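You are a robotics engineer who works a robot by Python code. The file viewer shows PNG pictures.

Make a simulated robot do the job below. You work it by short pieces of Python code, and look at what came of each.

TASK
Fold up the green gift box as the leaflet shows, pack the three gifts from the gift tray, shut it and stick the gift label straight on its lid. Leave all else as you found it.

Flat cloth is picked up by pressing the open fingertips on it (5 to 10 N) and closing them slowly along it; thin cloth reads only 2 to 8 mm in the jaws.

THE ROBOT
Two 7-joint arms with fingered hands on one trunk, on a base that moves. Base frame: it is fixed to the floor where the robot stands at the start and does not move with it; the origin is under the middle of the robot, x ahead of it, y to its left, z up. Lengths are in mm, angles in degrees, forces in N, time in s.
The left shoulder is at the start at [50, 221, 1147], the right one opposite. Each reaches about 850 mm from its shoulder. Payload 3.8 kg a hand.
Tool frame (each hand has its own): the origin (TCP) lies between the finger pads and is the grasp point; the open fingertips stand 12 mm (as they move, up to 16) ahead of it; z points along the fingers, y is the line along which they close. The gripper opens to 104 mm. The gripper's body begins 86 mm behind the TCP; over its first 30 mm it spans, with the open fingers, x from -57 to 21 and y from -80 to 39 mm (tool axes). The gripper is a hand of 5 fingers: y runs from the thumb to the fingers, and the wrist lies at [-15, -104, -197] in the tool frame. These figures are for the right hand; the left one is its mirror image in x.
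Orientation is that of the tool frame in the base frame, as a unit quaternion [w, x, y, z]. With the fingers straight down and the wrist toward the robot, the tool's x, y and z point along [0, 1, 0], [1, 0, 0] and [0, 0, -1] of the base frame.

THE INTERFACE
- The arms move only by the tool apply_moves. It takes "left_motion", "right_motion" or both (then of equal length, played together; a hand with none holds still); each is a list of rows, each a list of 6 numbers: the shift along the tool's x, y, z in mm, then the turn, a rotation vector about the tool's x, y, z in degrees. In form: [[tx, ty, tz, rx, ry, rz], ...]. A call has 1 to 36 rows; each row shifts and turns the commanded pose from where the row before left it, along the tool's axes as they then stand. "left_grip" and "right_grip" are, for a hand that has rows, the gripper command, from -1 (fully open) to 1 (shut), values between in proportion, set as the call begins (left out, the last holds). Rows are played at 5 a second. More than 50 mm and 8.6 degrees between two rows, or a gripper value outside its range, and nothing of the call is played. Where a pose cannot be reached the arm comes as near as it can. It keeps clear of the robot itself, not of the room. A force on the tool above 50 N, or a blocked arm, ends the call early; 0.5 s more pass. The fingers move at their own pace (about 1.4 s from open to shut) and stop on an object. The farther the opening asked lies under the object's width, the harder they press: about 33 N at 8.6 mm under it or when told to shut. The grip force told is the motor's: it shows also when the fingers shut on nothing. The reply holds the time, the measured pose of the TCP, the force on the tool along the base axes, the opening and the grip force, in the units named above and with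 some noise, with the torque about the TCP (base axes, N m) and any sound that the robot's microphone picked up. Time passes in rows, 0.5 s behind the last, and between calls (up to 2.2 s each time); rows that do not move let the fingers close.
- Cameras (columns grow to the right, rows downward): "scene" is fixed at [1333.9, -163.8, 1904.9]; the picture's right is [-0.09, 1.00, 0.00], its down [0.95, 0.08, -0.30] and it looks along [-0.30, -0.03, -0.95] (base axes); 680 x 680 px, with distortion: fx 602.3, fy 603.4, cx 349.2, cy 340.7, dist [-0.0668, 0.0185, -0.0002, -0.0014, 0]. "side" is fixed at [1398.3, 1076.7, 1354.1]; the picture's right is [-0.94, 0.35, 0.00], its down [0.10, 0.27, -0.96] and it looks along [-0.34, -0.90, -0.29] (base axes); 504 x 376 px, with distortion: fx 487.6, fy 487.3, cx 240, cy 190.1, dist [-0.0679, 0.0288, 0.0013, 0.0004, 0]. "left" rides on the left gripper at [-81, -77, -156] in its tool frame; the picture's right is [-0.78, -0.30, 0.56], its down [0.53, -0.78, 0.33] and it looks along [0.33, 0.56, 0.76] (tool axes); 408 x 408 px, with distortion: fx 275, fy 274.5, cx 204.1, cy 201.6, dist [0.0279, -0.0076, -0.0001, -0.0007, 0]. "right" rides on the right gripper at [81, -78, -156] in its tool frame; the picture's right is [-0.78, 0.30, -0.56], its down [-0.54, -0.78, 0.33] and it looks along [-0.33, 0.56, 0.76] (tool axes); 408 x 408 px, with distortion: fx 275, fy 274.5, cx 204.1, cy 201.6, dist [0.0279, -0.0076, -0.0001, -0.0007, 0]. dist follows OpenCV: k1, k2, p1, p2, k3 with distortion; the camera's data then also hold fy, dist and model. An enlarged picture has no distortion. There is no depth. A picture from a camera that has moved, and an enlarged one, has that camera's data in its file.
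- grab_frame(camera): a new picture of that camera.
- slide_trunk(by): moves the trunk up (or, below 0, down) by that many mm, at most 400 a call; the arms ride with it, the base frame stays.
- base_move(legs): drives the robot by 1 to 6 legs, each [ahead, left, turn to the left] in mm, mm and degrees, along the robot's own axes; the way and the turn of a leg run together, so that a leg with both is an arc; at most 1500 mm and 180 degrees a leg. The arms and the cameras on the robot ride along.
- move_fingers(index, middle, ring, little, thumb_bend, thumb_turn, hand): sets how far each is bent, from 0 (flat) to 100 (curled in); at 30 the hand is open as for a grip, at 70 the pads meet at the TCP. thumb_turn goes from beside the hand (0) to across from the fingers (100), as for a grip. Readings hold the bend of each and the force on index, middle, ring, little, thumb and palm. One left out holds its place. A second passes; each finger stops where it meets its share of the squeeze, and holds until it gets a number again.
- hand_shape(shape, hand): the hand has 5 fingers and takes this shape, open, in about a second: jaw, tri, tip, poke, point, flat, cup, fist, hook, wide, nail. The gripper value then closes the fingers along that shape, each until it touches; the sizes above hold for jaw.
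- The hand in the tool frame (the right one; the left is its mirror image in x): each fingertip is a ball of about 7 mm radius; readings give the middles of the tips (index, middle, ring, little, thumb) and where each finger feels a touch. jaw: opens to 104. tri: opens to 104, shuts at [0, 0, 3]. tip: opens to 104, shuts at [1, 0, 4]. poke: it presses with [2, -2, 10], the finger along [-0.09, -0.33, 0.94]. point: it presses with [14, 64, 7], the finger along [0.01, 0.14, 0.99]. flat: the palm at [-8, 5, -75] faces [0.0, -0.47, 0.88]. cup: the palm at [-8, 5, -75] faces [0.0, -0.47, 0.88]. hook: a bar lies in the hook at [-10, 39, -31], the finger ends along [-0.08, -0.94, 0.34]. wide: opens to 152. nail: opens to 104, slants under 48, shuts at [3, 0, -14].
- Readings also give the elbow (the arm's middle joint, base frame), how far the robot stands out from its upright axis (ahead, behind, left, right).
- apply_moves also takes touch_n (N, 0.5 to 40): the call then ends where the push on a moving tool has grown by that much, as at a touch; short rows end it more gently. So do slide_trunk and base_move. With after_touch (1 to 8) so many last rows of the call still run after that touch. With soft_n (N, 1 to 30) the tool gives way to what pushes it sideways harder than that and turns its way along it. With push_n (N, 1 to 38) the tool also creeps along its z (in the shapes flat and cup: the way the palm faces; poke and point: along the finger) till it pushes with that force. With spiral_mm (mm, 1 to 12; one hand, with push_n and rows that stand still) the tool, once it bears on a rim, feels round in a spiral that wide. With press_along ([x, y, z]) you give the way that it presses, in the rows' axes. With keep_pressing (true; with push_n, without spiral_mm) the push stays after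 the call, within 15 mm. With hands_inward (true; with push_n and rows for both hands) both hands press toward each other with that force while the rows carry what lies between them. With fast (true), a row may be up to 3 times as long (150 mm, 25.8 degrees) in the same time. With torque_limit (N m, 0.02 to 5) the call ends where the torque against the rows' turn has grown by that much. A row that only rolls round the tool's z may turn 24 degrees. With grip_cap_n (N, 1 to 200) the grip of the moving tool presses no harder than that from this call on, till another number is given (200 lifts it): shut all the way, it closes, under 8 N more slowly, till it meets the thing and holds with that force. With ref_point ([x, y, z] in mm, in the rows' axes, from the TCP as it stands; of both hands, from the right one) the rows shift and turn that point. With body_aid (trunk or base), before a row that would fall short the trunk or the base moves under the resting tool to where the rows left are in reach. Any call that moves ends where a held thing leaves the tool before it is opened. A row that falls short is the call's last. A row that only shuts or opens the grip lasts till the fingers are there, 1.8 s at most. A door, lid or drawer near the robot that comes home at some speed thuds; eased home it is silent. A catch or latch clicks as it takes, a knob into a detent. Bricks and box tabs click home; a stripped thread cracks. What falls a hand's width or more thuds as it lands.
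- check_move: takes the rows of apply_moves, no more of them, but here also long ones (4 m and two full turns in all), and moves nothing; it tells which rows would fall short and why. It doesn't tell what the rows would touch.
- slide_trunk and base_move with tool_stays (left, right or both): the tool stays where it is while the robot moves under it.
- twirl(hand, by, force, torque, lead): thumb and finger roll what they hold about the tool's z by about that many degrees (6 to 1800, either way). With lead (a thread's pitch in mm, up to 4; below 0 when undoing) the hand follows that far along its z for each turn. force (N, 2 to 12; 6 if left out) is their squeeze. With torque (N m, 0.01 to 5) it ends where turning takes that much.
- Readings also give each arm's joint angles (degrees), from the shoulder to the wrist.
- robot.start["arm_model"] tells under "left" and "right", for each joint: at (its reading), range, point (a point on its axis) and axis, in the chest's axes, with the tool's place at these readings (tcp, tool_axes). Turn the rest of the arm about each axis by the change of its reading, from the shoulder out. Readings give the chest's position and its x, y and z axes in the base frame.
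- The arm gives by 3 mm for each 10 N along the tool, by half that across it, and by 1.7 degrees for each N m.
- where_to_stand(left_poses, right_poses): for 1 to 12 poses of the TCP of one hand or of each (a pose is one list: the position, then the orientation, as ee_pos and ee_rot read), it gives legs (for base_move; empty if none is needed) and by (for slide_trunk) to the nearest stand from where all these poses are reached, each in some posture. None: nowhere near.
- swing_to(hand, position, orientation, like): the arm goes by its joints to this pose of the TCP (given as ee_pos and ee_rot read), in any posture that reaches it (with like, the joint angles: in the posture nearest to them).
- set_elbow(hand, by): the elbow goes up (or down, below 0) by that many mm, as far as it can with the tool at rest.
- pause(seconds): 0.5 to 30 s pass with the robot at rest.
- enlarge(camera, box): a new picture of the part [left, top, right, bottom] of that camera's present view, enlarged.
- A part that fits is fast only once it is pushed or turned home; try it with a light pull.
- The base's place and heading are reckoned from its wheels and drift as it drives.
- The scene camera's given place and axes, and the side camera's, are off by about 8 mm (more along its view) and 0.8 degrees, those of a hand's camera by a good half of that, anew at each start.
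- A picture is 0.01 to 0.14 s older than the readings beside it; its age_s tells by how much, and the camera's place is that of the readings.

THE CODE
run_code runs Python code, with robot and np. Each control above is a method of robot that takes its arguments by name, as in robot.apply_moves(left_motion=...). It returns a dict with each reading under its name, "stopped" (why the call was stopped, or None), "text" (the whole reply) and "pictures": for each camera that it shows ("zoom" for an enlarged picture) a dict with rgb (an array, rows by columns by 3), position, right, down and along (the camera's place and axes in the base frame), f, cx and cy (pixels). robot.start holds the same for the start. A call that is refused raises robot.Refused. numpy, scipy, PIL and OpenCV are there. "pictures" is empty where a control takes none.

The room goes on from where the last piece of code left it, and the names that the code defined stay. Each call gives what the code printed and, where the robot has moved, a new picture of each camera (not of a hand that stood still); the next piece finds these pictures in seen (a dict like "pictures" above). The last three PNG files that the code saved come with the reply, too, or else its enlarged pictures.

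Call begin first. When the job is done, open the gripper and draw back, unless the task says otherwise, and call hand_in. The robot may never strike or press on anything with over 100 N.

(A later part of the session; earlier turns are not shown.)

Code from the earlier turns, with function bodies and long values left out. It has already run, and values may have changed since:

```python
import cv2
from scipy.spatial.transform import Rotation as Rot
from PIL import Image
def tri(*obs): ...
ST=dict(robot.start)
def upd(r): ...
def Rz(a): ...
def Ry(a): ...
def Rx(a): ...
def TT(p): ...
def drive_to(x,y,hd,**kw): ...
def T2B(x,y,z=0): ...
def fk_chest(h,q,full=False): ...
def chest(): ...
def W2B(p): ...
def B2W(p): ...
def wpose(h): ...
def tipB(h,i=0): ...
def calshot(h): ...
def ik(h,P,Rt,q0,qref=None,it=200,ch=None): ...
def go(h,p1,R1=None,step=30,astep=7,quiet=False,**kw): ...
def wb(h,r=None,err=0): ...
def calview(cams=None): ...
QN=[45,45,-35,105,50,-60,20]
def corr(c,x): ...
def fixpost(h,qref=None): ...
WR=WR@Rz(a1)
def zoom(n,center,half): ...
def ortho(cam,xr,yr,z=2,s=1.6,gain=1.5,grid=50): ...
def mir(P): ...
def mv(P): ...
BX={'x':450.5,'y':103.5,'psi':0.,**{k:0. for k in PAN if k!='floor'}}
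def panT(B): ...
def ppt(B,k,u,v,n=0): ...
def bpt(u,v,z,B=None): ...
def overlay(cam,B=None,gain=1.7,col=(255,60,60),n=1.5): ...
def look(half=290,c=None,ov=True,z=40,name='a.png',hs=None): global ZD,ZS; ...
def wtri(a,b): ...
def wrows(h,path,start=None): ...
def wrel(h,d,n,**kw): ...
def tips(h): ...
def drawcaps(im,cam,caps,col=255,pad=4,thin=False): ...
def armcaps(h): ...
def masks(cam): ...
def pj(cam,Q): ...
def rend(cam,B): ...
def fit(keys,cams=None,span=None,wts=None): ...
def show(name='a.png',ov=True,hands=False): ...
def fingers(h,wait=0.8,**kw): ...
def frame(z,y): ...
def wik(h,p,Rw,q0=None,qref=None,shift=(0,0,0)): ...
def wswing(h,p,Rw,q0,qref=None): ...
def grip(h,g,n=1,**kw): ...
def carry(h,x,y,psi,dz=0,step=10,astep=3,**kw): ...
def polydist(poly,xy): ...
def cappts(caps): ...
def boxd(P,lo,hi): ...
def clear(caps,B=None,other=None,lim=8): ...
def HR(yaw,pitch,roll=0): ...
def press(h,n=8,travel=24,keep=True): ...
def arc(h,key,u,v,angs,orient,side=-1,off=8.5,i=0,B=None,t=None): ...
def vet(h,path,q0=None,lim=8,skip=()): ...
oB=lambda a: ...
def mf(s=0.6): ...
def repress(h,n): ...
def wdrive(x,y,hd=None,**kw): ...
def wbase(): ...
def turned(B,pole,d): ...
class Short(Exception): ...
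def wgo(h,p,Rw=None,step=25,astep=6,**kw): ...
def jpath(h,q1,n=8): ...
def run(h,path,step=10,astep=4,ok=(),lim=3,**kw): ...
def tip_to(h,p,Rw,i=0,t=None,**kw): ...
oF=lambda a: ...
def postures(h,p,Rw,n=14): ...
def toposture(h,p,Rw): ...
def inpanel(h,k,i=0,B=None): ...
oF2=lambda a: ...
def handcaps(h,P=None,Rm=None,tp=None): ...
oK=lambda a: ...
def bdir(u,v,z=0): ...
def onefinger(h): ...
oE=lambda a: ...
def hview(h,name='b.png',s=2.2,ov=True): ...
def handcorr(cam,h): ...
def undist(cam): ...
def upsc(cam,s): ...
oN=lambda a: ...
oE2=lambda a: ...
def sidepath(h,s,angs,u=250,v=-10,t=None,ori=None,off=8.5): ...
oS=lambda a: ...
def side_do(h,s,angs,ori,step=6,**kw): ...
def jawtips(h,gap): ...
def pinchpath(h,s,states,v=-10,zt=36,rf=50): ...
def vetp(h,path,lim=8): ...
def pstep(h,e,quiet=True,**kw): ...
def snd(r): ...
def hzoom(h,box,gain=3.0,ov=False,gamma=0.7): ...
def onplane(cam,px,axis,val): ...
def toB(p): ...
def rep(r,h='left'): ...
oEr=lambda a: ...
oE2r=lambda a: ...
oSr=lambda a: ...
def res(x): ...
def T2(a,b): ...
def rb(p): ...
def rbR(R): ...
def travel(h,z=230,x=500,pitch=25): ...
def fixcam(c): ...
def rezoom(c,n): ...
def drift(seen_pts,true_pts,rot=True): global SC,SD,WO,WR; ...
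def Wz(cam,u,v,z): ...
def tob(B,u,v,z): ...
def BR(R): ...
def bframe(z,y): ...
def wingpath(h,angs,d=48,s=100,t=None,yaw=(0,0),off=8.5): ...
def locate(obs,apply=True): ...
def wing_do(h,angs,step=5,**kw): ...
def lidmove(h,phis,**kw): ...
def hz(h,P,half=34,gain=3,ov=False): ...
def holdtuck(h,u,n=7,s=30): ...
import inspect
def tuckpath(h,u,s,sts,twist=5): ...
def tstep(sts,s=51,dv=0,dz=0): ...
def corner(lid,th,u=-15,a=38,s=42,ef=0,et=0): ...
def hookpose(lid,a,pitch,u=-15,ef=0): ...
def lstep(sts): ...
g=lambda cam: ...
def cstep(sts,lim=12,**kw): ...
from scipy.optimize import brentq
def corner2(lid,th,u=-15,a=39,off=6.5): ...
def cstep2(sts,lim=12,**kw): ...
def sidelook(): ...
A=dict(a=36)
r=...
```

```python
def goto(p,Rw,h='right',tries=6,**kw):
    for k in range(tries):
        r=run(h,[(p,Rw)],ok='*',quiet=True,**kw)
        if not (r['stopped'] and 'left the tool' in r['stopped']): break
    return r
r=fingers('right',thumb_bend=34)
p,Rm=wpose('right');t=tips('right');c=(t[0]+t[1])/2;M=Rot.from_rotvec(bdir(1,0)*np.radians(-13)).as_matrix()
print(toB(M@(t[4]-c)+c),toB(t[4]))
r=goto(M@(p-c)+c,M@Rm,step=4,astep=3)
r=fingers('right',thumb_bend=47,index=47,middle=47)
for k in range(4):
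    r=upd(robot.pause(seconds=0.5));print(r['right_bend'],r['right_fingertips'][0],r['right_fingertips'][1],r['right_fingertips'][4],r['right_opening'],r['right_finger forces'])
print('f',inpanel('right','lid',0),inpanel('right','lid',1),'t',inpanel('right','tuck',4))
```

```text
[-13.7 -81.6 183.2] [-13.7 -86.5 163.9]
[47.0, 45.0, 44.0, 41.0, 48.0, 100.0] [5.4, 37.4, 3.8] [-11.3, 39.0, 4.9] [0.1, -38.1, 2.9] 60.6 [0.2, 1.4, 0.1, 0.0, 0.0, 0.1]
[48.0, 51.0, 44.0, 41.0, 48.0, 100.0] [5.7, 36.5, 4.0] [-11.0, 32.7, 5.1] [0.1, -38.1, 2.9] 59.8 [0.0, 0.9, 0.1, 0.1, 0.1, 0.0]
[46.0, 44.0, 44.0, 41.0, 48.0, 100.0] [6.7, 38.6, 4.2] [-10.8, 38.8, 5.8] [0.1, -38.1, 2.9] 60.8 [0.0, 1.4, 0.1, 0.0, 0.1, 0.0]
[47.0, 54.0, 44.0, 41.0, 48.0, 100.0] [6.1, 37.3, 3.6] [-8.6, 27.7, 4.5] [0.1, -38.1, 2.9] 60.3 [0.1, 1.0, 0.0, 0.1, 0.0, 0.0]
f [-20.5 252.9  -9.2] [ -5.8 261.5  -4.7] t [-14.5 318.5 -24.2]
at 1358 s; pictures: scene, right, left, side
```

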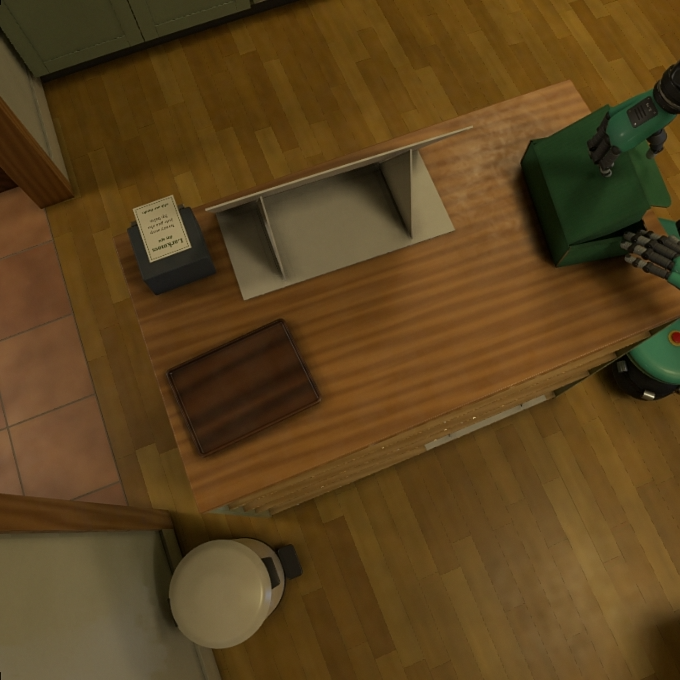

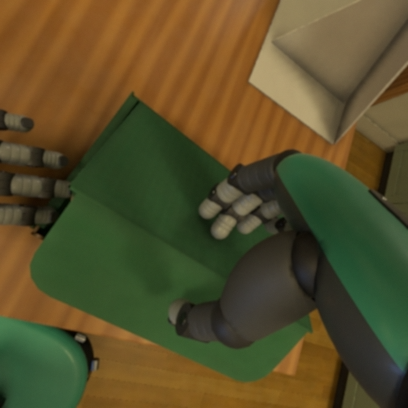

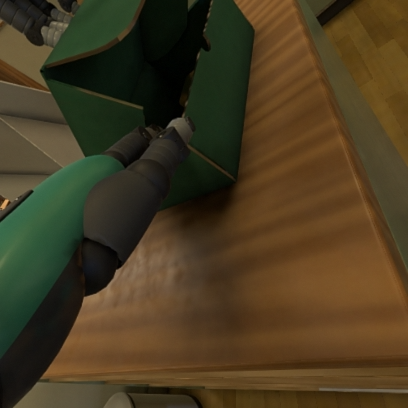

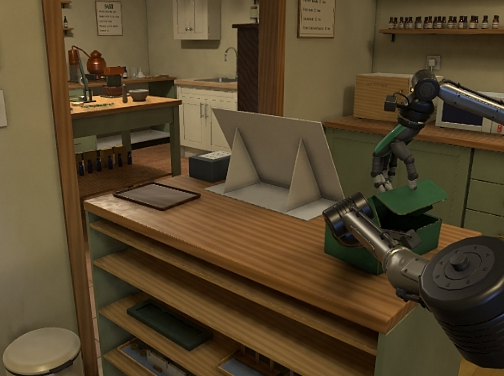

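```python
T0=np.array([[5.4,37.4,3.8],[-11.3,37.4,4.0],[-27,40.7,-0.2],[-41.8,46,-13.7],[0.1,-38.1,2.9]])
def corner2(lid,th,u=-15,a=40,off=6.5,ef=0):
    T=T0;tf=(T[0]+T[1])/2;tt=T[4];d=(tf-tt)[1:];D=np.linalg.norm(d)
    Bb=dict(BX,lid=lid,tuck=th);Pf=ppt(Bb,'lid',u,293-a,-off-ef)
    s=brentq(lambda s:np.linalg.norm(Pf-ppt(Bb,'tuck',u,293+s,-off))-D,5,90)
    Pt=ppt(Bb,'tuck',u,293+s,-off);y=(Pf-Pt)/D;x=bdir(-1,0);z=np.cross(x,y)
    Rw=np.c_[x,y,z]@Rx(-np.degrees(np.arctan2(d[1],d[0])))
    return Pt-Rw@tt,Rw,Bb,s
p,Rw,Bb,s=corner2(50,66,a=44);print(s);goto(p,Rw,step=3,astep=2.5)
p,Rw,Bb,s=corner2(50,76,a=44,ef=12);print(s);goto(p,Rw,step=3,astep=2.5);BX.update(Bb)
def watch(n=4):
    for k in range(n):
        r=upd(robot.pause(seconds=0.5));print(r['right_bend'],r['right_fingertips'][0],r['right_fingertips'][1],r['right_fingertips'][4],r['right_opening'],r['right_finger forces'])
watch(3)
r=fingers('right',index=46,middle=46);watch(4)
print('f',inpanel('right','lid',0),inpanel('right','lid',1),'t',inpanel('right','tuck',4))
```

```text
37.48970240979691
32.24573364666305
[47.0, 47.0, 44.0, 41.0, 45.0, 99.0] [6.1, 37.3, 3.6] [-9.3, 35.9, 5.4] [-0.5, -37.6, 2.4] 60.0 [0.0, 0.0, 0.0, 0.0, 3.2, 0.0]
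[47.0, 47.0, 44.0, 41.0, 46.0, 99.0] [6.1, 37.3, 3.6] [-9.3, 35.9, 5.4] [-0.5, -37.6, 2.4] 59.8 [0.0, 0.0, 0.0, 0.0, 3.0, 0.0]
[47.0, 47.0, 44.0, 41.0, 46.0, 99.0] [6.1, 37.3, 3.6] [-9.3, 35.9, 5.4] [-0.5, -37.6, 2.4] 59.8 [0.0, 0.0, 0.0, 0.1, 3.2, 0.0]
[46.0, 46.0, 44.0, 41.0, 46.0, 99.0] [5.2, 37.7, 4.4] [-10.5, 38.3, 4.4] [-0.5, -37.6, 2.4] 60.6 [0.0, 0.0, 0.0, 0.1, 3.2, 0.0]
[46.0, 46.0, 44.0, 41.0, 46.0, 99.0] [5.2, 37.7, 4.4] [-10.5, 38.3, 4.4] [-0.5, -37.6, 2.4] 60.6 [0.0, 0.0, 0.0, 0.2, 3.1, 0.0]
[46.0, 46.0, 44.0, 41.0, 46.0, 99.0] [5.2, 37.7, 4.4] [-10.5, 38.3, 4.4] [-0.5, -37.6, 2.4] 60.6 [0.0, 0.0, 0.0, 0.0, 3.1, 0.1]
[46.0, 46.0, 44.0, 41.0, 46.0, 99.0] [5.2, 37.7, 4.4] [-10.5, 38.3, 4.4] [-0.5, -37.6, 2.4] 60.6 [0.0, 0.1, 0.0, 0.1, 3.1, 0.1]
f [-19.7 249.4 -17.5] [ -4.  249.  -17.9] t [-14.2 325.5  -7.5]
at 1367 s; pictures: scene, right, side
```

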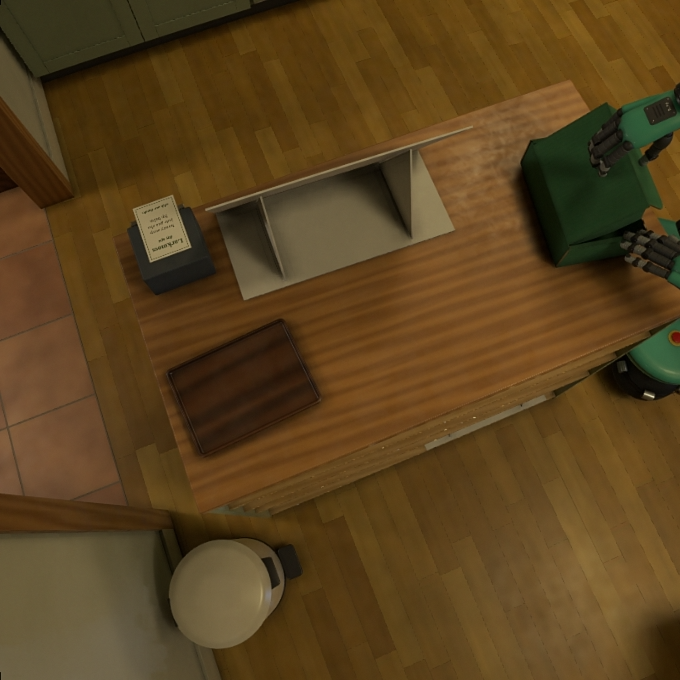

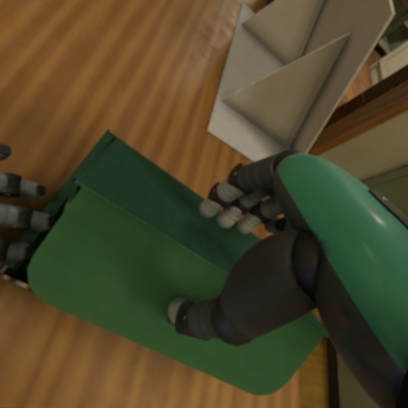

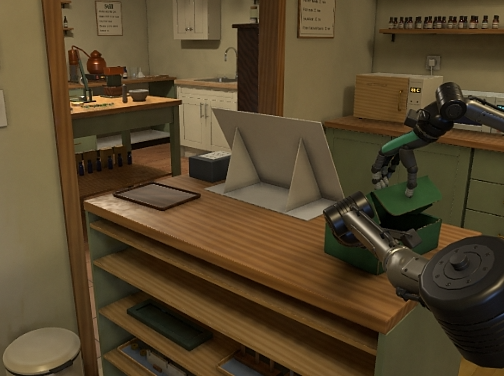

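```python
T0=np.array(ST['right_fingertips'])
def corner3(lid,th,u=-35,s=47,off=6.5,ef=0,et=0):
    T=T0;tf=(T[0]+T[1])/2;tt=T[4];d=(tf-tt)[1:];D=np.linalg.norm(d)
    Bb=dict(BX,lid=lid,tuck=th);Pt=ppt(Bb,'tuck',u,293+s,-off-et)
    a=brentq(lambda a:np.linalg.norm(Pt-ppt(Bb,'lid',u,293-a,-off-ef))-D,5,90)
    Pf=ppt(Bb,'lid',u,293-a,-off-ef);y=(Pf-Pt)/D;x=bdir(-1,0);z=np.cross(x,y)
    Rw=np.c_[x,y,z]@Rx(-np.degrees(np.arctan2(d[1],d[0])))
    return Pt-Rw@tt,Rw,Bb,a
for st in((50,58),(52,80),(55,96),(60,102),(65,102),(69,101)):
    p,Rw,Bb,a=corner3(*st);q,e,a_,pts=wik('right',p,Rw,ST['right_joint angles'],QN)
    caps=handcaps('right',p,Rw)+[(pts[5],pts[3],38,'fore')]
    print(st,round(a),np.round(q).astype(int).tolist(),'tip',np.round(toB(ppt(Bb,'tuck',0,359)),1),{'%s-%s'%k:v for k,v in clear(caps,Bb,handcaps('left')+armcaps('left'),18).items() if k[1] not in('lid','tuck')})
def c3(sts,lim=13,**kw):
    for st in sts:
        p,Rw,Bb,a=corner3(*st[:2],**(st[2] if len(st)>2 else {}))
        r=goto(p,Rw,step=3,astep=2.5,**kw);BX.update(Bb)
        print(st,'a %.0f'%a,'L',np.round(Rz(-BX['psi'])@WR.T@np.array(r['left_ft_force']),1),'f',inpanel('right','lid',0),inpanel('right','lid',1),'t',inpanel('right','tuck',4),end=' ');rep(r,'right')
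        if np.linalg.norm(r['right_ft_force'])>lim or r['stopped']: print('too much',r['stopped']);break
r=repress('left',18)
c3([(50,60,dict(u=-15,s=36,et=2)),(50,58,dict(u=-25,s=44,et=3)),(50,58,dict(s=48,et=2)),(50,66,dict(s=48))])
look(200,bpt(0,0,110));show(hands=True)
```

```text
(50, 58) 32 [59, 11, -55, 85, 28, -91, 49] tip [  0.  -94.1 153.8] {}
(52, 80) 41 [52, 13, -56, 93, 16, -85, 52] tip [  0.  -84.6 125.7] {}
(55, 96) 51 [47, 14, -56, 94, 9, -80, 53] tip [  0.  -72.7 105.6] {}
(60, 102) 57 [43, 15, -56, 96, 1, -76, 55] tip [  0.  -68.5  89.8] {}
(65, 102) 57 [39, 15, -56, 98, -7, -72, 57] tip [ -0.  -69.2  77. ] {'thd-front': 14}
(69, 101) 56 [35, 16, -56, 99, -13, -69, 59] tip [  0.  -70.1  67.1] {'thd-front': 4}
left W [102.1 211.5  36. ] F [-0.4  1.9 17.6] ff [10.0, 6.7, 0.0, 0.1, 0.0, 0.0] q [24, 51, -37, 97, 82, -44, -50]  
(50, 60, {'u': -15, 's': 36, 'et': 2}) a 42 L [ 0.3 -0.4 17.3] f [-22.2 248.6  -7.8] [ -5.2 248.5  -6.7] t [-17.9 326.1  -4.1] open 58.2 [0.0, 1.1, 0.0, 0.0, 0.3, 0.1] F [ 0.7 -0.4  1.1] tips [[-22.0, 7.0, 148.0], [-5.0, 7.0, 147.0], [-18.0, -63.0, 166.0]]
(50, 58, {'u': -25, 's': 44, 'et': 3}) a 34 L [ 0.1 -0.3 18.1] f [-29.8 258.5  -6. ] [-11.8 258.4  -7.9] t [-24.2 332.5  -6. ] open 57.2 [0.5, 0.5, 0.0, 0.0, 0.1, 0.0] F [0.9 1.4 0.2] tips [[-30.0, -1.0, 153.0], [-12.0, 0.0, 155.0], [-24.0, -70.0, 167.0]]
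(50, 58, {'s': 48, 'et': 2}) a 30 L [-1.  -1.7 18.8] f [-42.2 265.5  -7.8] [-24.1 266.7  -7.3] t [-36.7 337.3  -7.4] open 56.8 [0.4, 0.2, 0.0, 0.1, 0.0, 0.1] F [0.4 0.1 0.4] tips [[-42.0, -5.0, 159.0], [-24.0, -6.0, 160.0], [-37.0, -75.0, 167.0]]
(50, 66, {'s': 48}) a 33 L [-0.9  0.1 17.7] f [-41.5 259.4  -8.9] [-24.9 258.6  -7.9] t [-37.1 336.2  -4.3] open 57.7 [0.1, 0.0, 0.0, 0.0, 1.4, 0.0] F [-0.8 -1.6  0.9] tips [[-42.0, 0.0, 156.0], [-25.0, 0.0, 155.0], [-37.0, -72.0, 158.0]]
at 1374 s; pictures: scene, right, side, a.png
```

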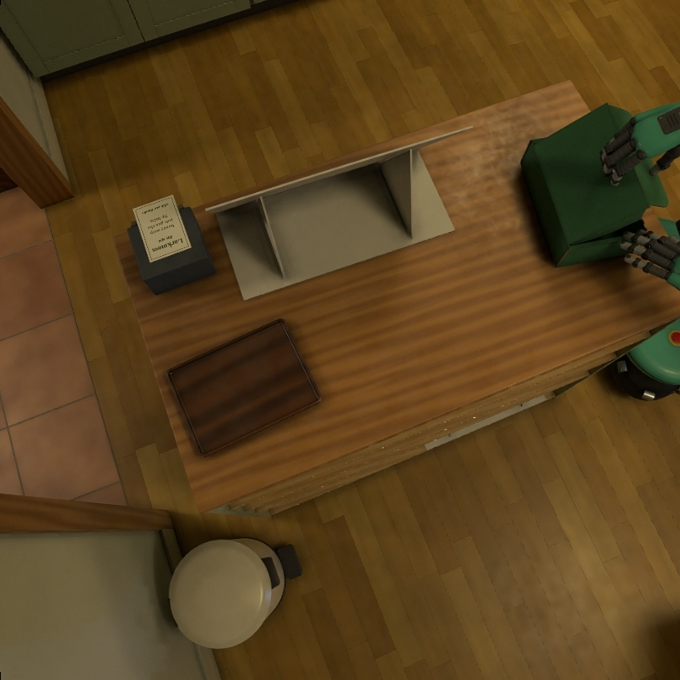

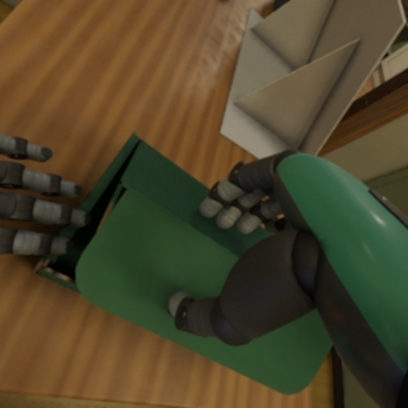

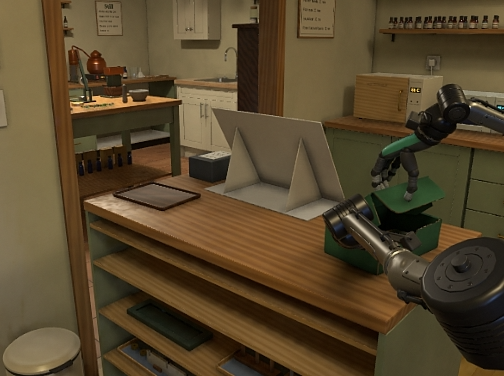

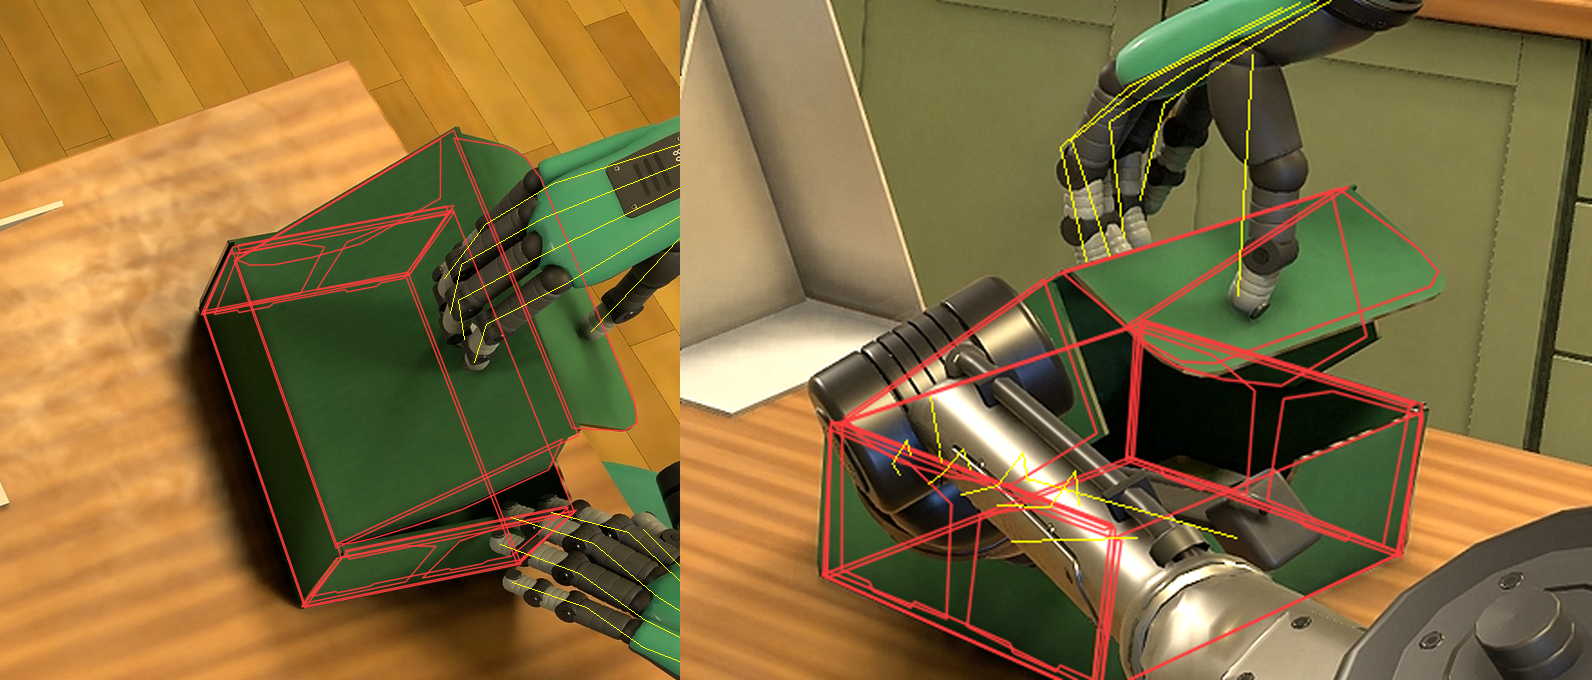

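```python
S=dict(s=44)
c3([(51,76,S),(53,86,S),(55,93,S),(59,97,S)])
mf()
look(200,bpt(0,0,110));show(hands=True);sidelook()
```

```text
(51, 76, {'s': 44}) a 42 L [-0.5  0.2 17.9] f [-41.3 252.1  -5. ] [-23.2 251.3  -6.6] t [-36.5 338.6  -5.4] open 59.1 [0.4, 0.0, 0.0, 0.0, 2.3, 0.1] F [-0.2 -1.1  1.6] tips [[-41.0, 2.0, 147.0], [-23.0, 3.0, 148.0], [-36.0, -73.0, 148.0]]
right W [116.5  42.  150.5] F [-1.6 -0.4  1.6] ff [0.2, 0.2, 0.0, 0.0, 1.9, 0.1] q [55, 13, -57, 90, 22, -86, 52] STOP stopped in row 3 (right hand): the held thing left the tool; the commanded pose is now the measured one ERR 8
(53, 86, {'s': 44}) a 47 L [ 1.   0.6 17.6] f [-42.3 248.3  -7.1] [-24.9 248.   -7.3] t [-37.5 335.9  -7.3] open 59.3 [0.0, 0.1, 0.0, 0.0, 3.3, 0.0] F [ 0.4 -2.6  2.6] tips [[-42.0, 4.0, 144.0], [-25.0, 4.0, 144.0], [-37.0, -70.0, 140.0]]
(55, 93, {'s': 44}) a 52 L [ 0.3  0.8 18.3] f [-42.7 241.5  -5.3] [-25.3 241.1  -5.5] t [-37.6 338.6  -4.9] open 60.1 [0.0, 0.0, 0.1, 0.1, 3.9, 0.0] F [-0.2 -2.5  2.2] tips [[-43.0, 6.0, 135.0], [-25.0, 6.0, 135.0], [-38.0, -68.0, 127.0]]
(59, 97, {'s': 44}) a 55 L [ 0.4 -0.9 17.5] f [-41.5 237.8  -8.5] [-24.1 237.5  -8.7] t [-37.2 336.2  -4.1] open 60.1 [0.1, 0.1, 0.1, 0.0, 3.8, 0.0] F [-0.2 -3.2  2.4] tips [[-41.0, 6.0, 131.0], [-24.0, 7.0, 131.0], [-37.0, -67.0, 117.0]]
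   mean F: L [0.5, -0.62, 18.37] [11.0, 7.2, 0.1, 0.1, 0.0, 0.1]  R [-3.07, 1.17, 1.92] [0.0, 0.1, 0.0, 0.0, 4.0, 0.1]
at 1380 s; pictures: scene, right, side, a.png, b.png
```

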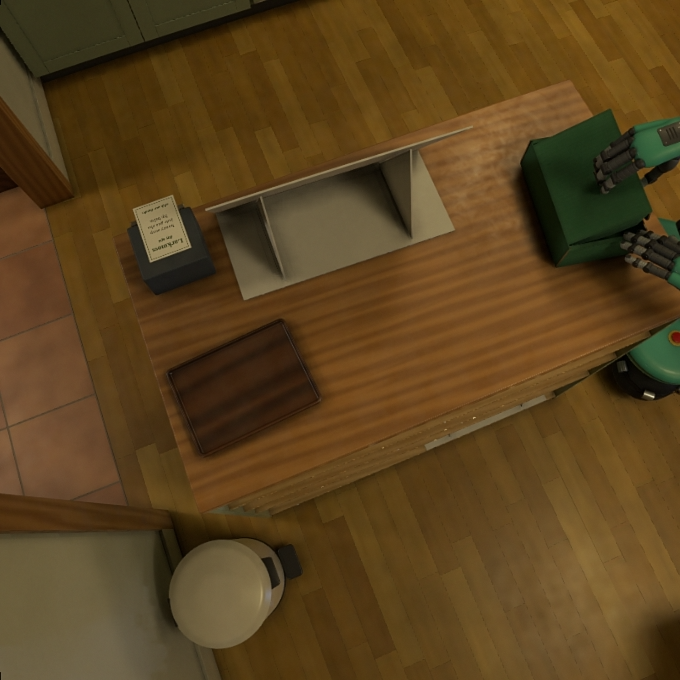

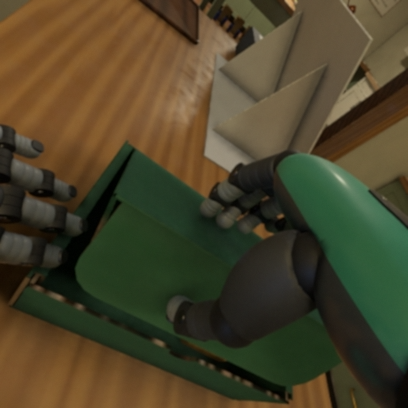

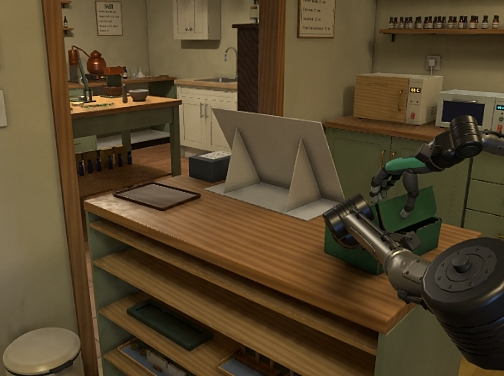

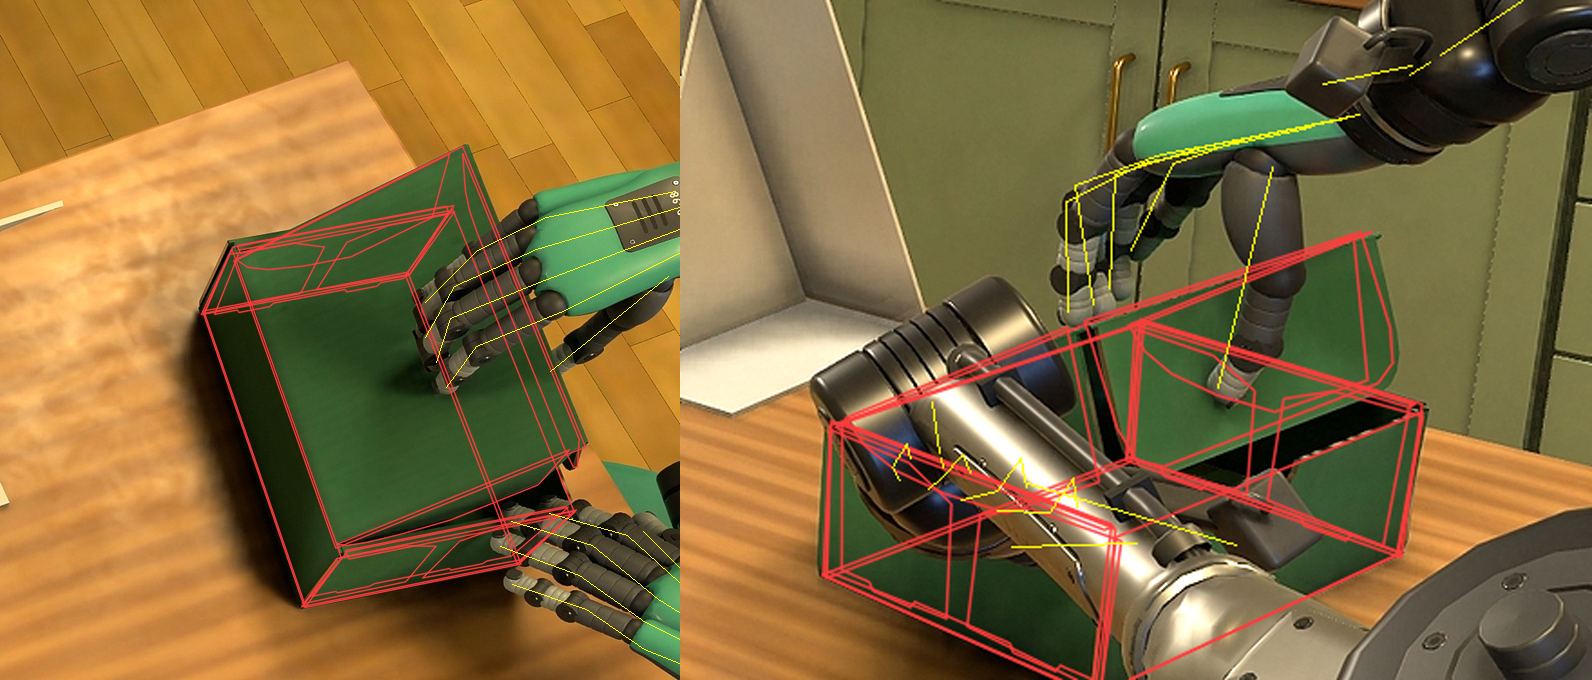

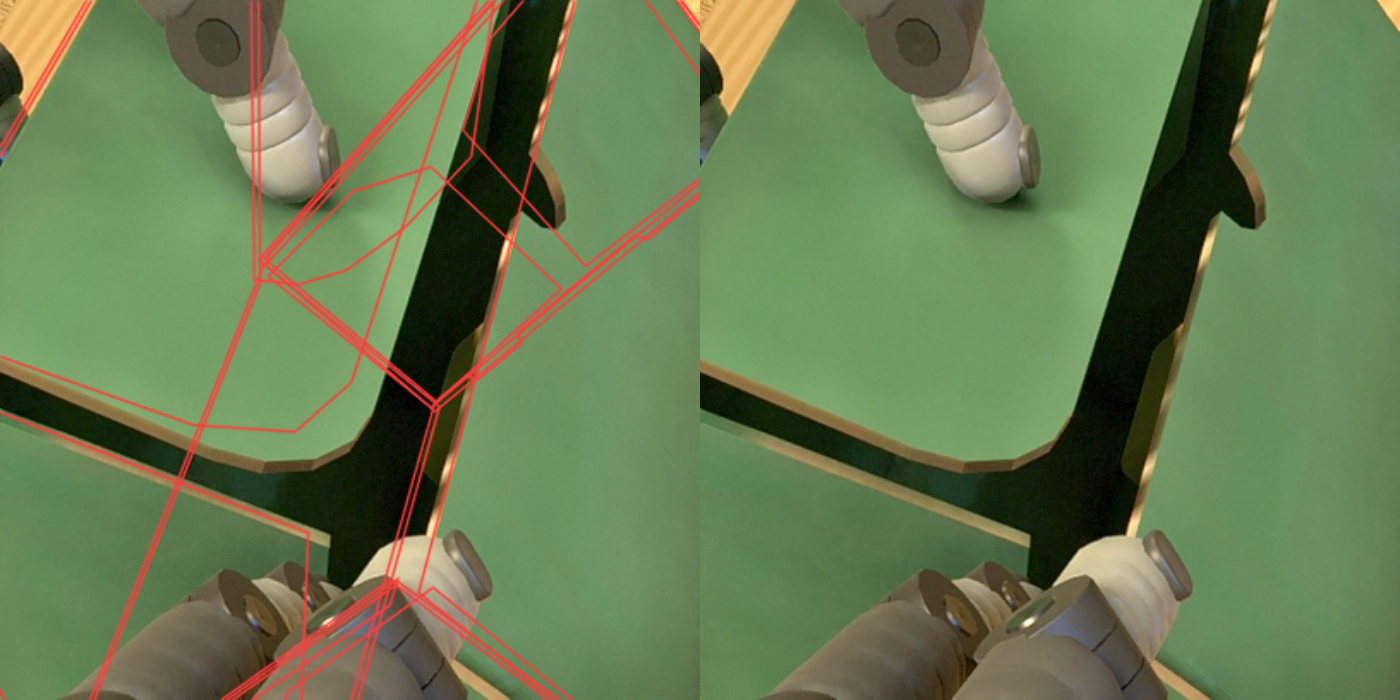

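```python
def pair():
    global CA,CB
    a,CA=hz('left',bpt(-60,-72,80),half=60);b,CB=hz('right',bpt(-65,-72,80),half=60)
    print(a.shape,toB(B2W(CA['position'])),toB(B2W(CB['position'])))
    Image.fromarray(np.hstack([cv2.resize(a,(816,816)),cv2.resize(b,(816,816))])).save('b.png')
pair();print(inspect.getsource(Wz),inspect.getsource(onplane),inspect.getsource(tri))
```

```text
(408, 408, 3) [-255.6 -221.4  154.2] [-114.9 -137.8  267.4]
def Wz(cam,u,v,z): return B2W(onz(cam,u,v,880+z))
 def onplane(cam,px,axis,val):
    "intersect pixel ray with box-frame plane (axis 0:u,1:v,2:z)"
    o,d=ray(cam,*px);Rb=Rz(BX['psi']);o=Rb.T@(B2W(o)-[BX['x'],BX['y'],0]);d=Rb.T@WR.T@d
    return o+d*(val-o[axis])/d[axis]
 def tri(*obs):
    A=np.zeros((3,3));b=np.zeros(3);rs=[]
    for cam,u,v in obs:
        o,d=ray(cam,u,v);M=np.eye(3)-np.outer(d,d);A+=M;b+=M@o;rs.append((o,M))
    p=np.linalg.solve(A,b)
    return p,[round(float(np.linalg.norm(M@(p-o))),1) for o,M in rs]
at 1380 s; pictures: b.png
```

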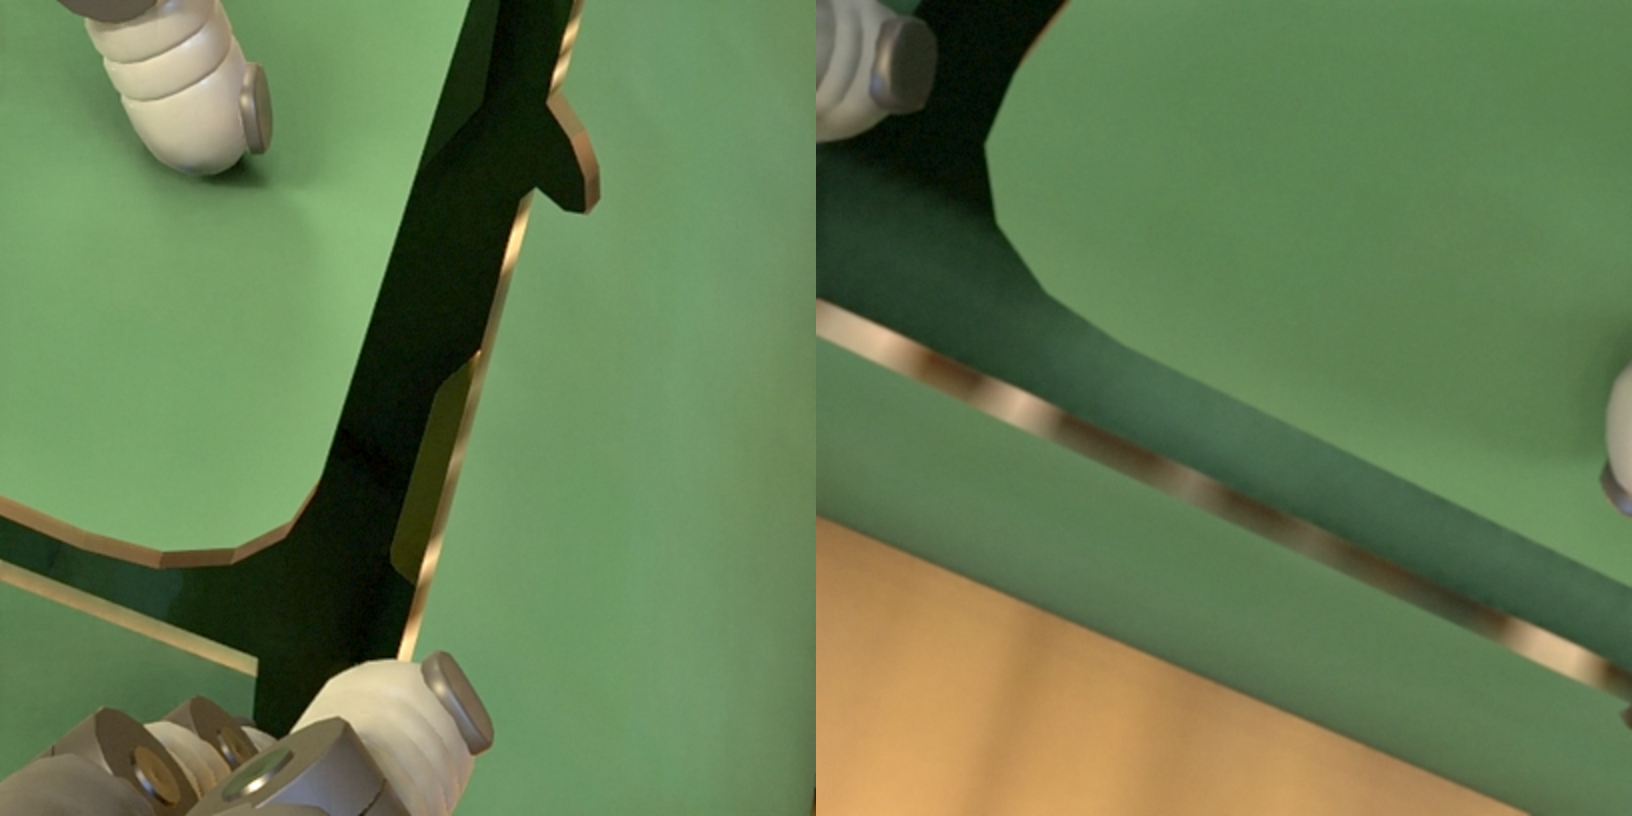

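```python
def line_vz(pa,pb):
    "pixels in the 816-px pair picture; returns (v,z) of a line along u"
    A=[];b=[]
    for cam,px in((CA,(pa[0]/2,pa[1]/2)),(CB,((pb[0]-816)/2,pb[1]/2))):
        o=onplane(cam,px,2,200.);o2=onplane(cam,px,2,0.);d=(o2-o)[1:];n=np.array([d[1],-d[0]]);A.append(n);b.append(n@o[1:])
    return np.linalg.solve(A,b)
print('tip outer edge',line_vz((355,370),(1350,455)),line_vz((410,190),(1600,573)))
print('wall inner edge',line_vz((468,400),(1300,518)),line_vz((515,220),(1550,628)))
print('wall outer edge',line_vz((478,402),(1290,552)))
print('model tip',toB(ppt(BX,'tuck',0,359,-1.5)),'wall',toB(ppt(BX,'front',0,-146.5,1.5)))
```

```text
tip outer edge [-74.3  89.3] [-74.8  89.6]
wall inner edge [-76.4  74.6] [-76.6  74.8]
wall outer edge [-79.8  75. ]
model tip [  0.  -74.8  95.3] wall [  0.  -76.1  73.5]
at 1380 s; pictures: none, as the robot has not moved
```

```python
c3([(60,100.5,S),(63,100.5,S)])
pair();Image.open('b.png').save('c.png')
c3([(65,100.5,S),(67,100,S)],lim=8)
mf();pair()
```

```text
(60, 100.5, {'s': 44}) a 58 L [ 0.1  0.2 17.6] f [-40.5 236.3  -7.3] [-23.1 235.9  -7.5] t [-36.  336.8  -5.8] open 60.1 [0.0, 0.1, 0.0, 0.0, 3.9, 0.0] F [-0.3 -2.3  1.7] tips [[-40.0, 6.0, 128.0], [-23.0, 6.0, 128.0], [-36.0, -67.0, 113.0]]
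(63, 100.5, {'s': 44}) a 58 L [-0.3 -0.6 18.5] f [-41.3 236.   -6.9] [-23.9 235.7  -7.2] t [-36.  337.6  -4.9] open 59.8 [0.0, 0.1, 0.1, 0.1, 3.0, 0.1] F [ 0.1 -3.1  1.2] tips [[-41.0, 3.0, 124.0], [-24.0, 4.0, 124.0], [-36.0, -69.0, 105.0]]
(408, 408, 3) [-255.7 -221.3  154.3] [-116.1 -149.6  249.6]
(65, 100.5, {'s': 44}) a 58 L [ 0.2  1.7 17.9] f [-43.  236.4  -6.9] [-25.6 235.9  -7.1] t [-37.3 337.5  -5.3] open 59.6 [0.0, 0.0, 0.0, 0.1, 3.0, 0.1] F [-0.  -2.5  1.4] tips [[-43.0, 1.0, 121.0], [-26.0, 2.0, 121.0], [-37.0, -70.0, 100.0]]
(67, 100, {'s': 44}) a 57 L [-0.   0.2 17.5] f [-41.5 235.9  -6. ] [-24.1 235.6  -6.1] t [-36.2 338.4  -4.7] open 59.5 [0.1, 0.0, 0.0, 0.0, 2.8, 0.0] F [-0.4 -2.7  0.9] tips [[-42.0, -0.0, 117.0], [-24.0, 0.0, 118.0], [-36.0, -71.0, 94.0]]
   mean F: L [0.25, -0.47, 18.05] [9.7, 8.3, 0.0, 0.1, 0.1, 0.1]  R [-2.34, 1.1, 1.39] [0.1, 0.1, 0.0, 0.0, 2.6, 0.0]
(408, 408, 3) [-255.7 -221.2  154.4] [-114.  -159.3  234.6]
at 1384 s; pictures: scene, right, side, c.png, b.png
```

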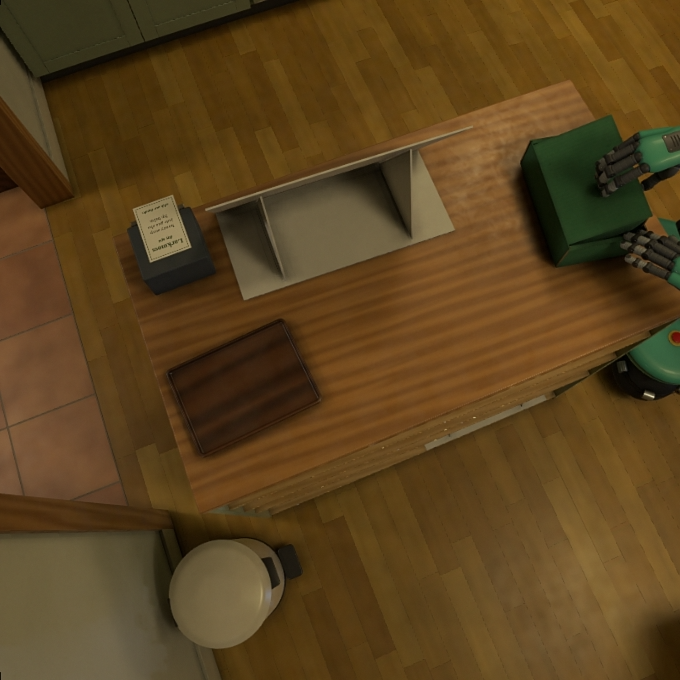

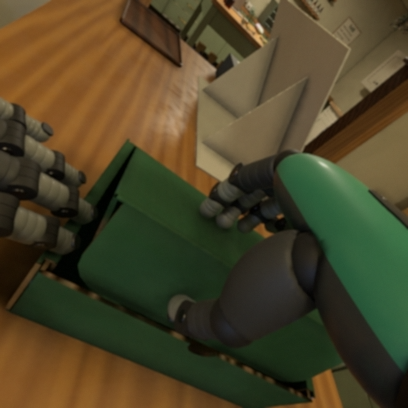

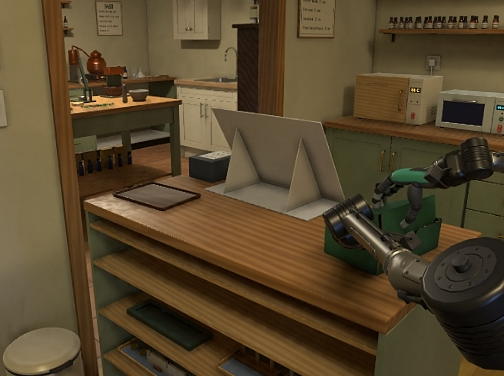

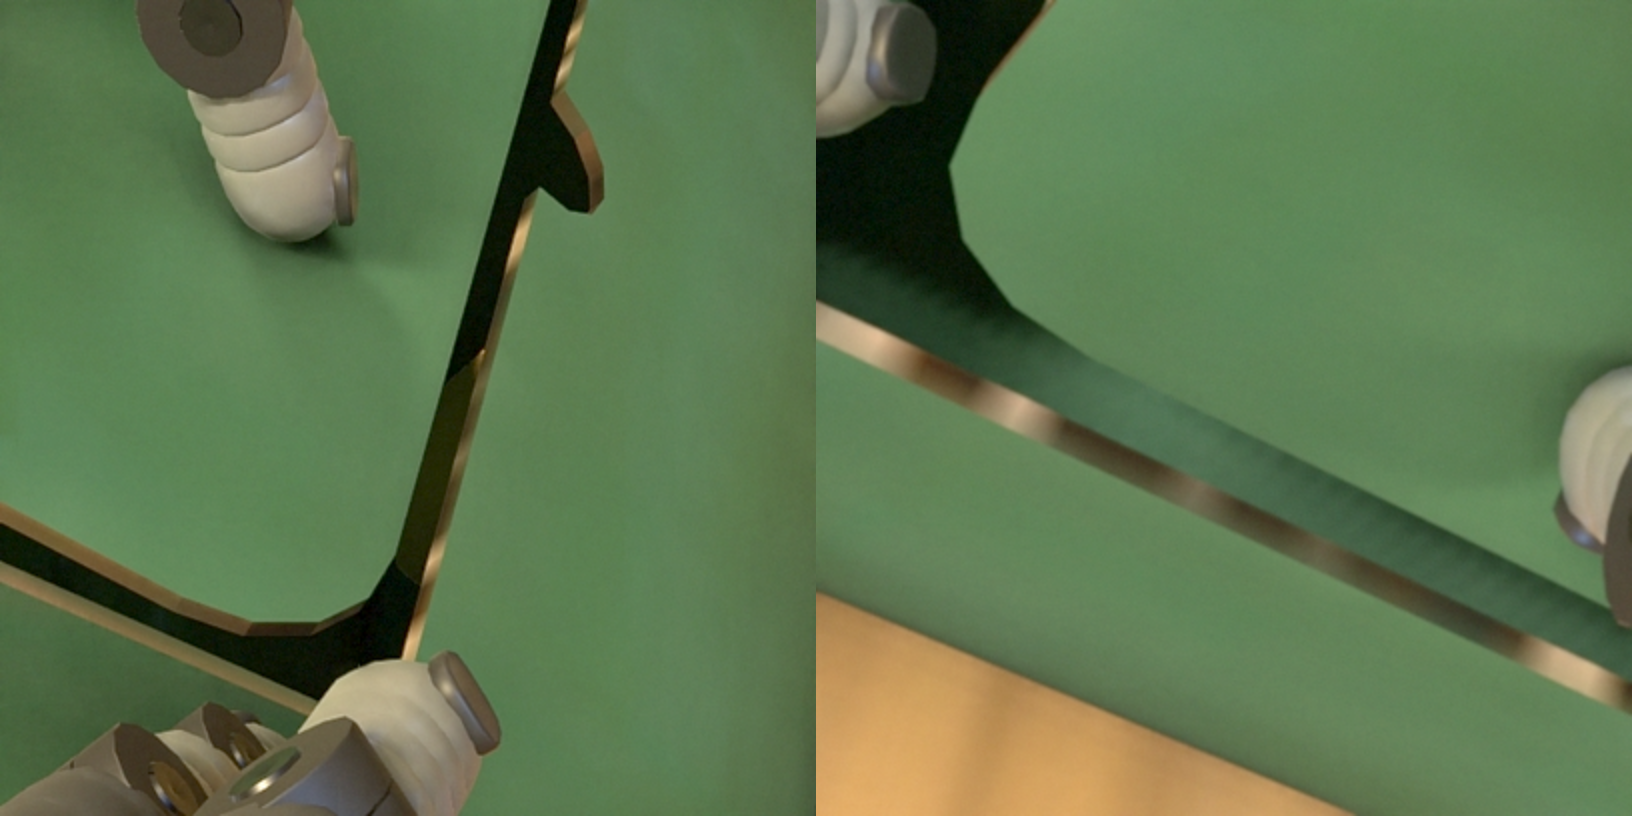

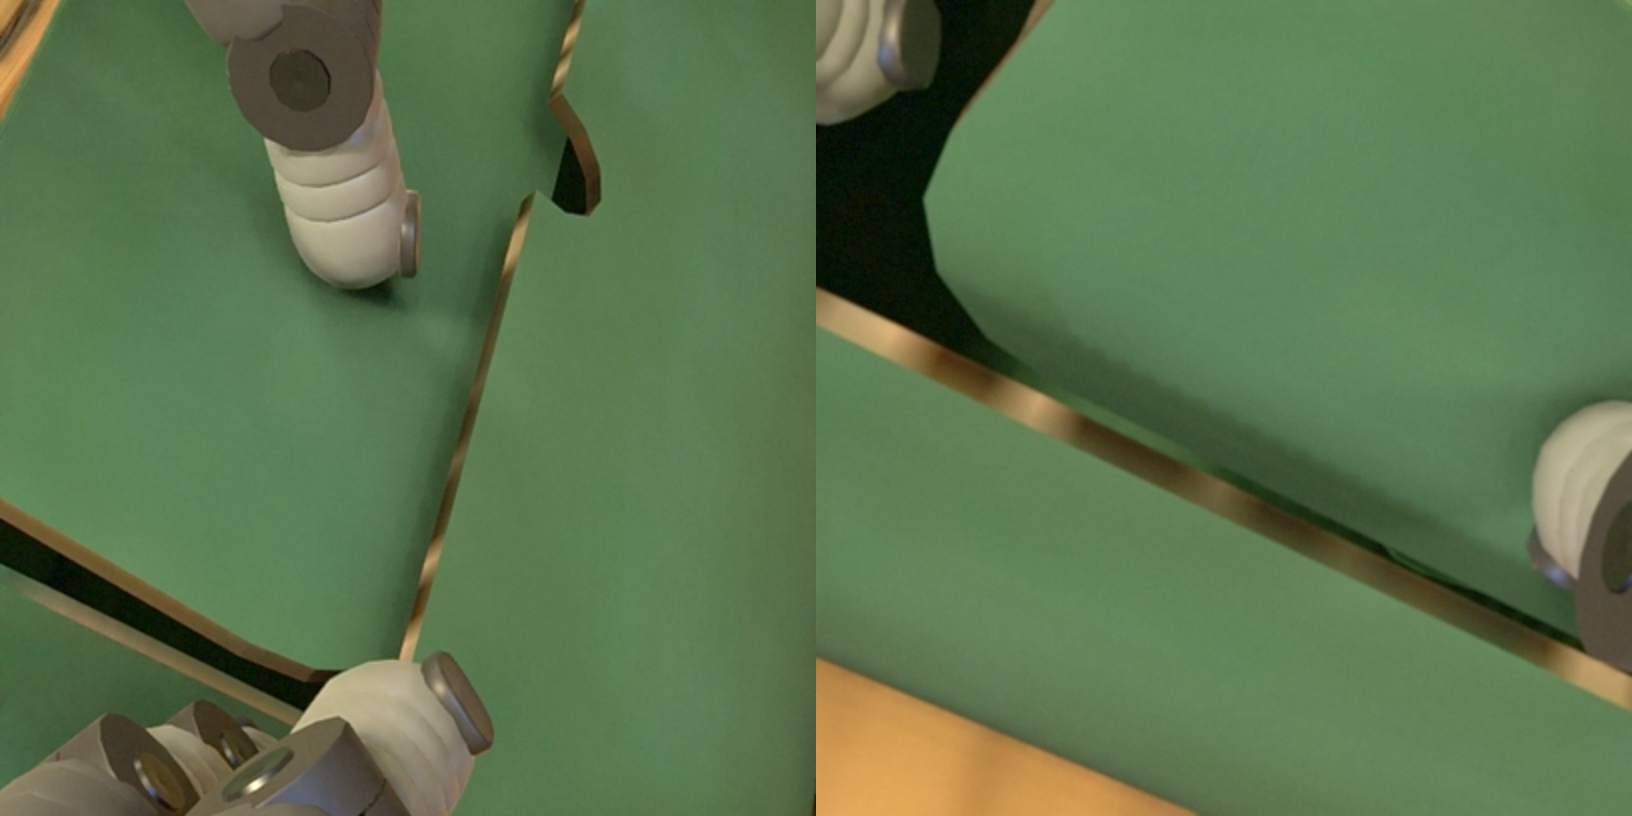

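```python
def fpose(lid,a,pitch,u=-35,ef=0):
    Bb=dict(BX,lid=lid);Rw=BR(HR(0,pitch))
    return (ppt(Bb,'lid',u,293-a,-6.5-ef)-Rw@((T0[0]+T0[1])/2),Rw,Bb)
def fstep(sts,lim=9,**kw):
    for st in sts:
        p,Rw,Bb=fpose(*st);r=goto(p,Rw,step=3,astep=2.5,**kw);BX.update(Bb)
        print(st,end=' ');rep(r,'right')
        if np.linalg.norm(r['right_ft_force'])>lim or r['stopped']: print('too much',r['stopped']);break
fstep([(70.5,57,19),(73,57,27),(76,55,38)]);BX['tuck']=97
mf()
wrel('left',[0,0,20],5)
p,Rm=wpose('left');run('left',[(p+bdir(-70,-30,50),Rm)],step=14,ok='*')
look(200,bpt(0,0,80));fit(['x','y','psi','lid'],span=(2,1,0.5));show(hands=True);hview('left','b.png')
```

```text
(70.5, 57, 19) open 60.8 [1.1, 1.1, 0.0, 0.1, 2.2, 0.1] F [ 1.3 -0.5  1.6] tips [[-43.0, -0.0, 116.0], [-25.0, -0.0, 116.0], [-38.0, -73.0, 95.0]]
right W [111.8  46.1 111.9] F [2.  1.1 2.7] ff [0.0, 3.2, 0.0, 0.1, 0.1, 0.0] q [49, 17, -62, 95, 11, -78, 59] STOP stopped in row 4 (right hand): the held thing left the tool; the commanded pose is now the measured one 
(73, 57, 27) open 57.2 [0.5, 2.6, 0.0, 0.0, 0.0, 0.0] F [0.  1.3 3. ] tips [[-44.0, -3.0, 111.0], [-28.0, -2.0, 111.0], [-39.0, -75.0, 101.0]]
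(76, 55, 38) open 56.5 [0.0, 3.3, 0.0, 0.0, 0.1, 0.0] F [1.  1.4 3. ] tips [[-42.0, -7.0, 107.0], [-26.0, -6.0, 106.0], [-39.0, -78.0, 111.0]]
   mean F: L [-0.05, -0.54, 18.56] [11.6, 7.1, 0.0, 0.0, 0.1, 0.0]  R [0.64, 0.03, 0.47] [0.0, 0.0, 0.0, 0.1, 0.0, 0.0]
left W [102.8 210.3  47.7] F [ 0.3 -1.4  6.4] ff [4.2, 1.7, 0.0, 0.1, 0.0, 0.0] q [25, 52, -37, 99, 80, -46, -45]  
left W [ 85.7 286.5  95. ] F [-0.1  0.4  0.1] ff [0.0, 0.0, 0.0, 0.0, 0.0, 0.0] q [18, 67, -28, 107, 94, -47, -50]  
{'x': 146.2, 'y': 0.9, 'psi': -101.0, 'lid': 76.0}
at 1393 s; pictures: scene, right, left, side, a.png, b.png
```

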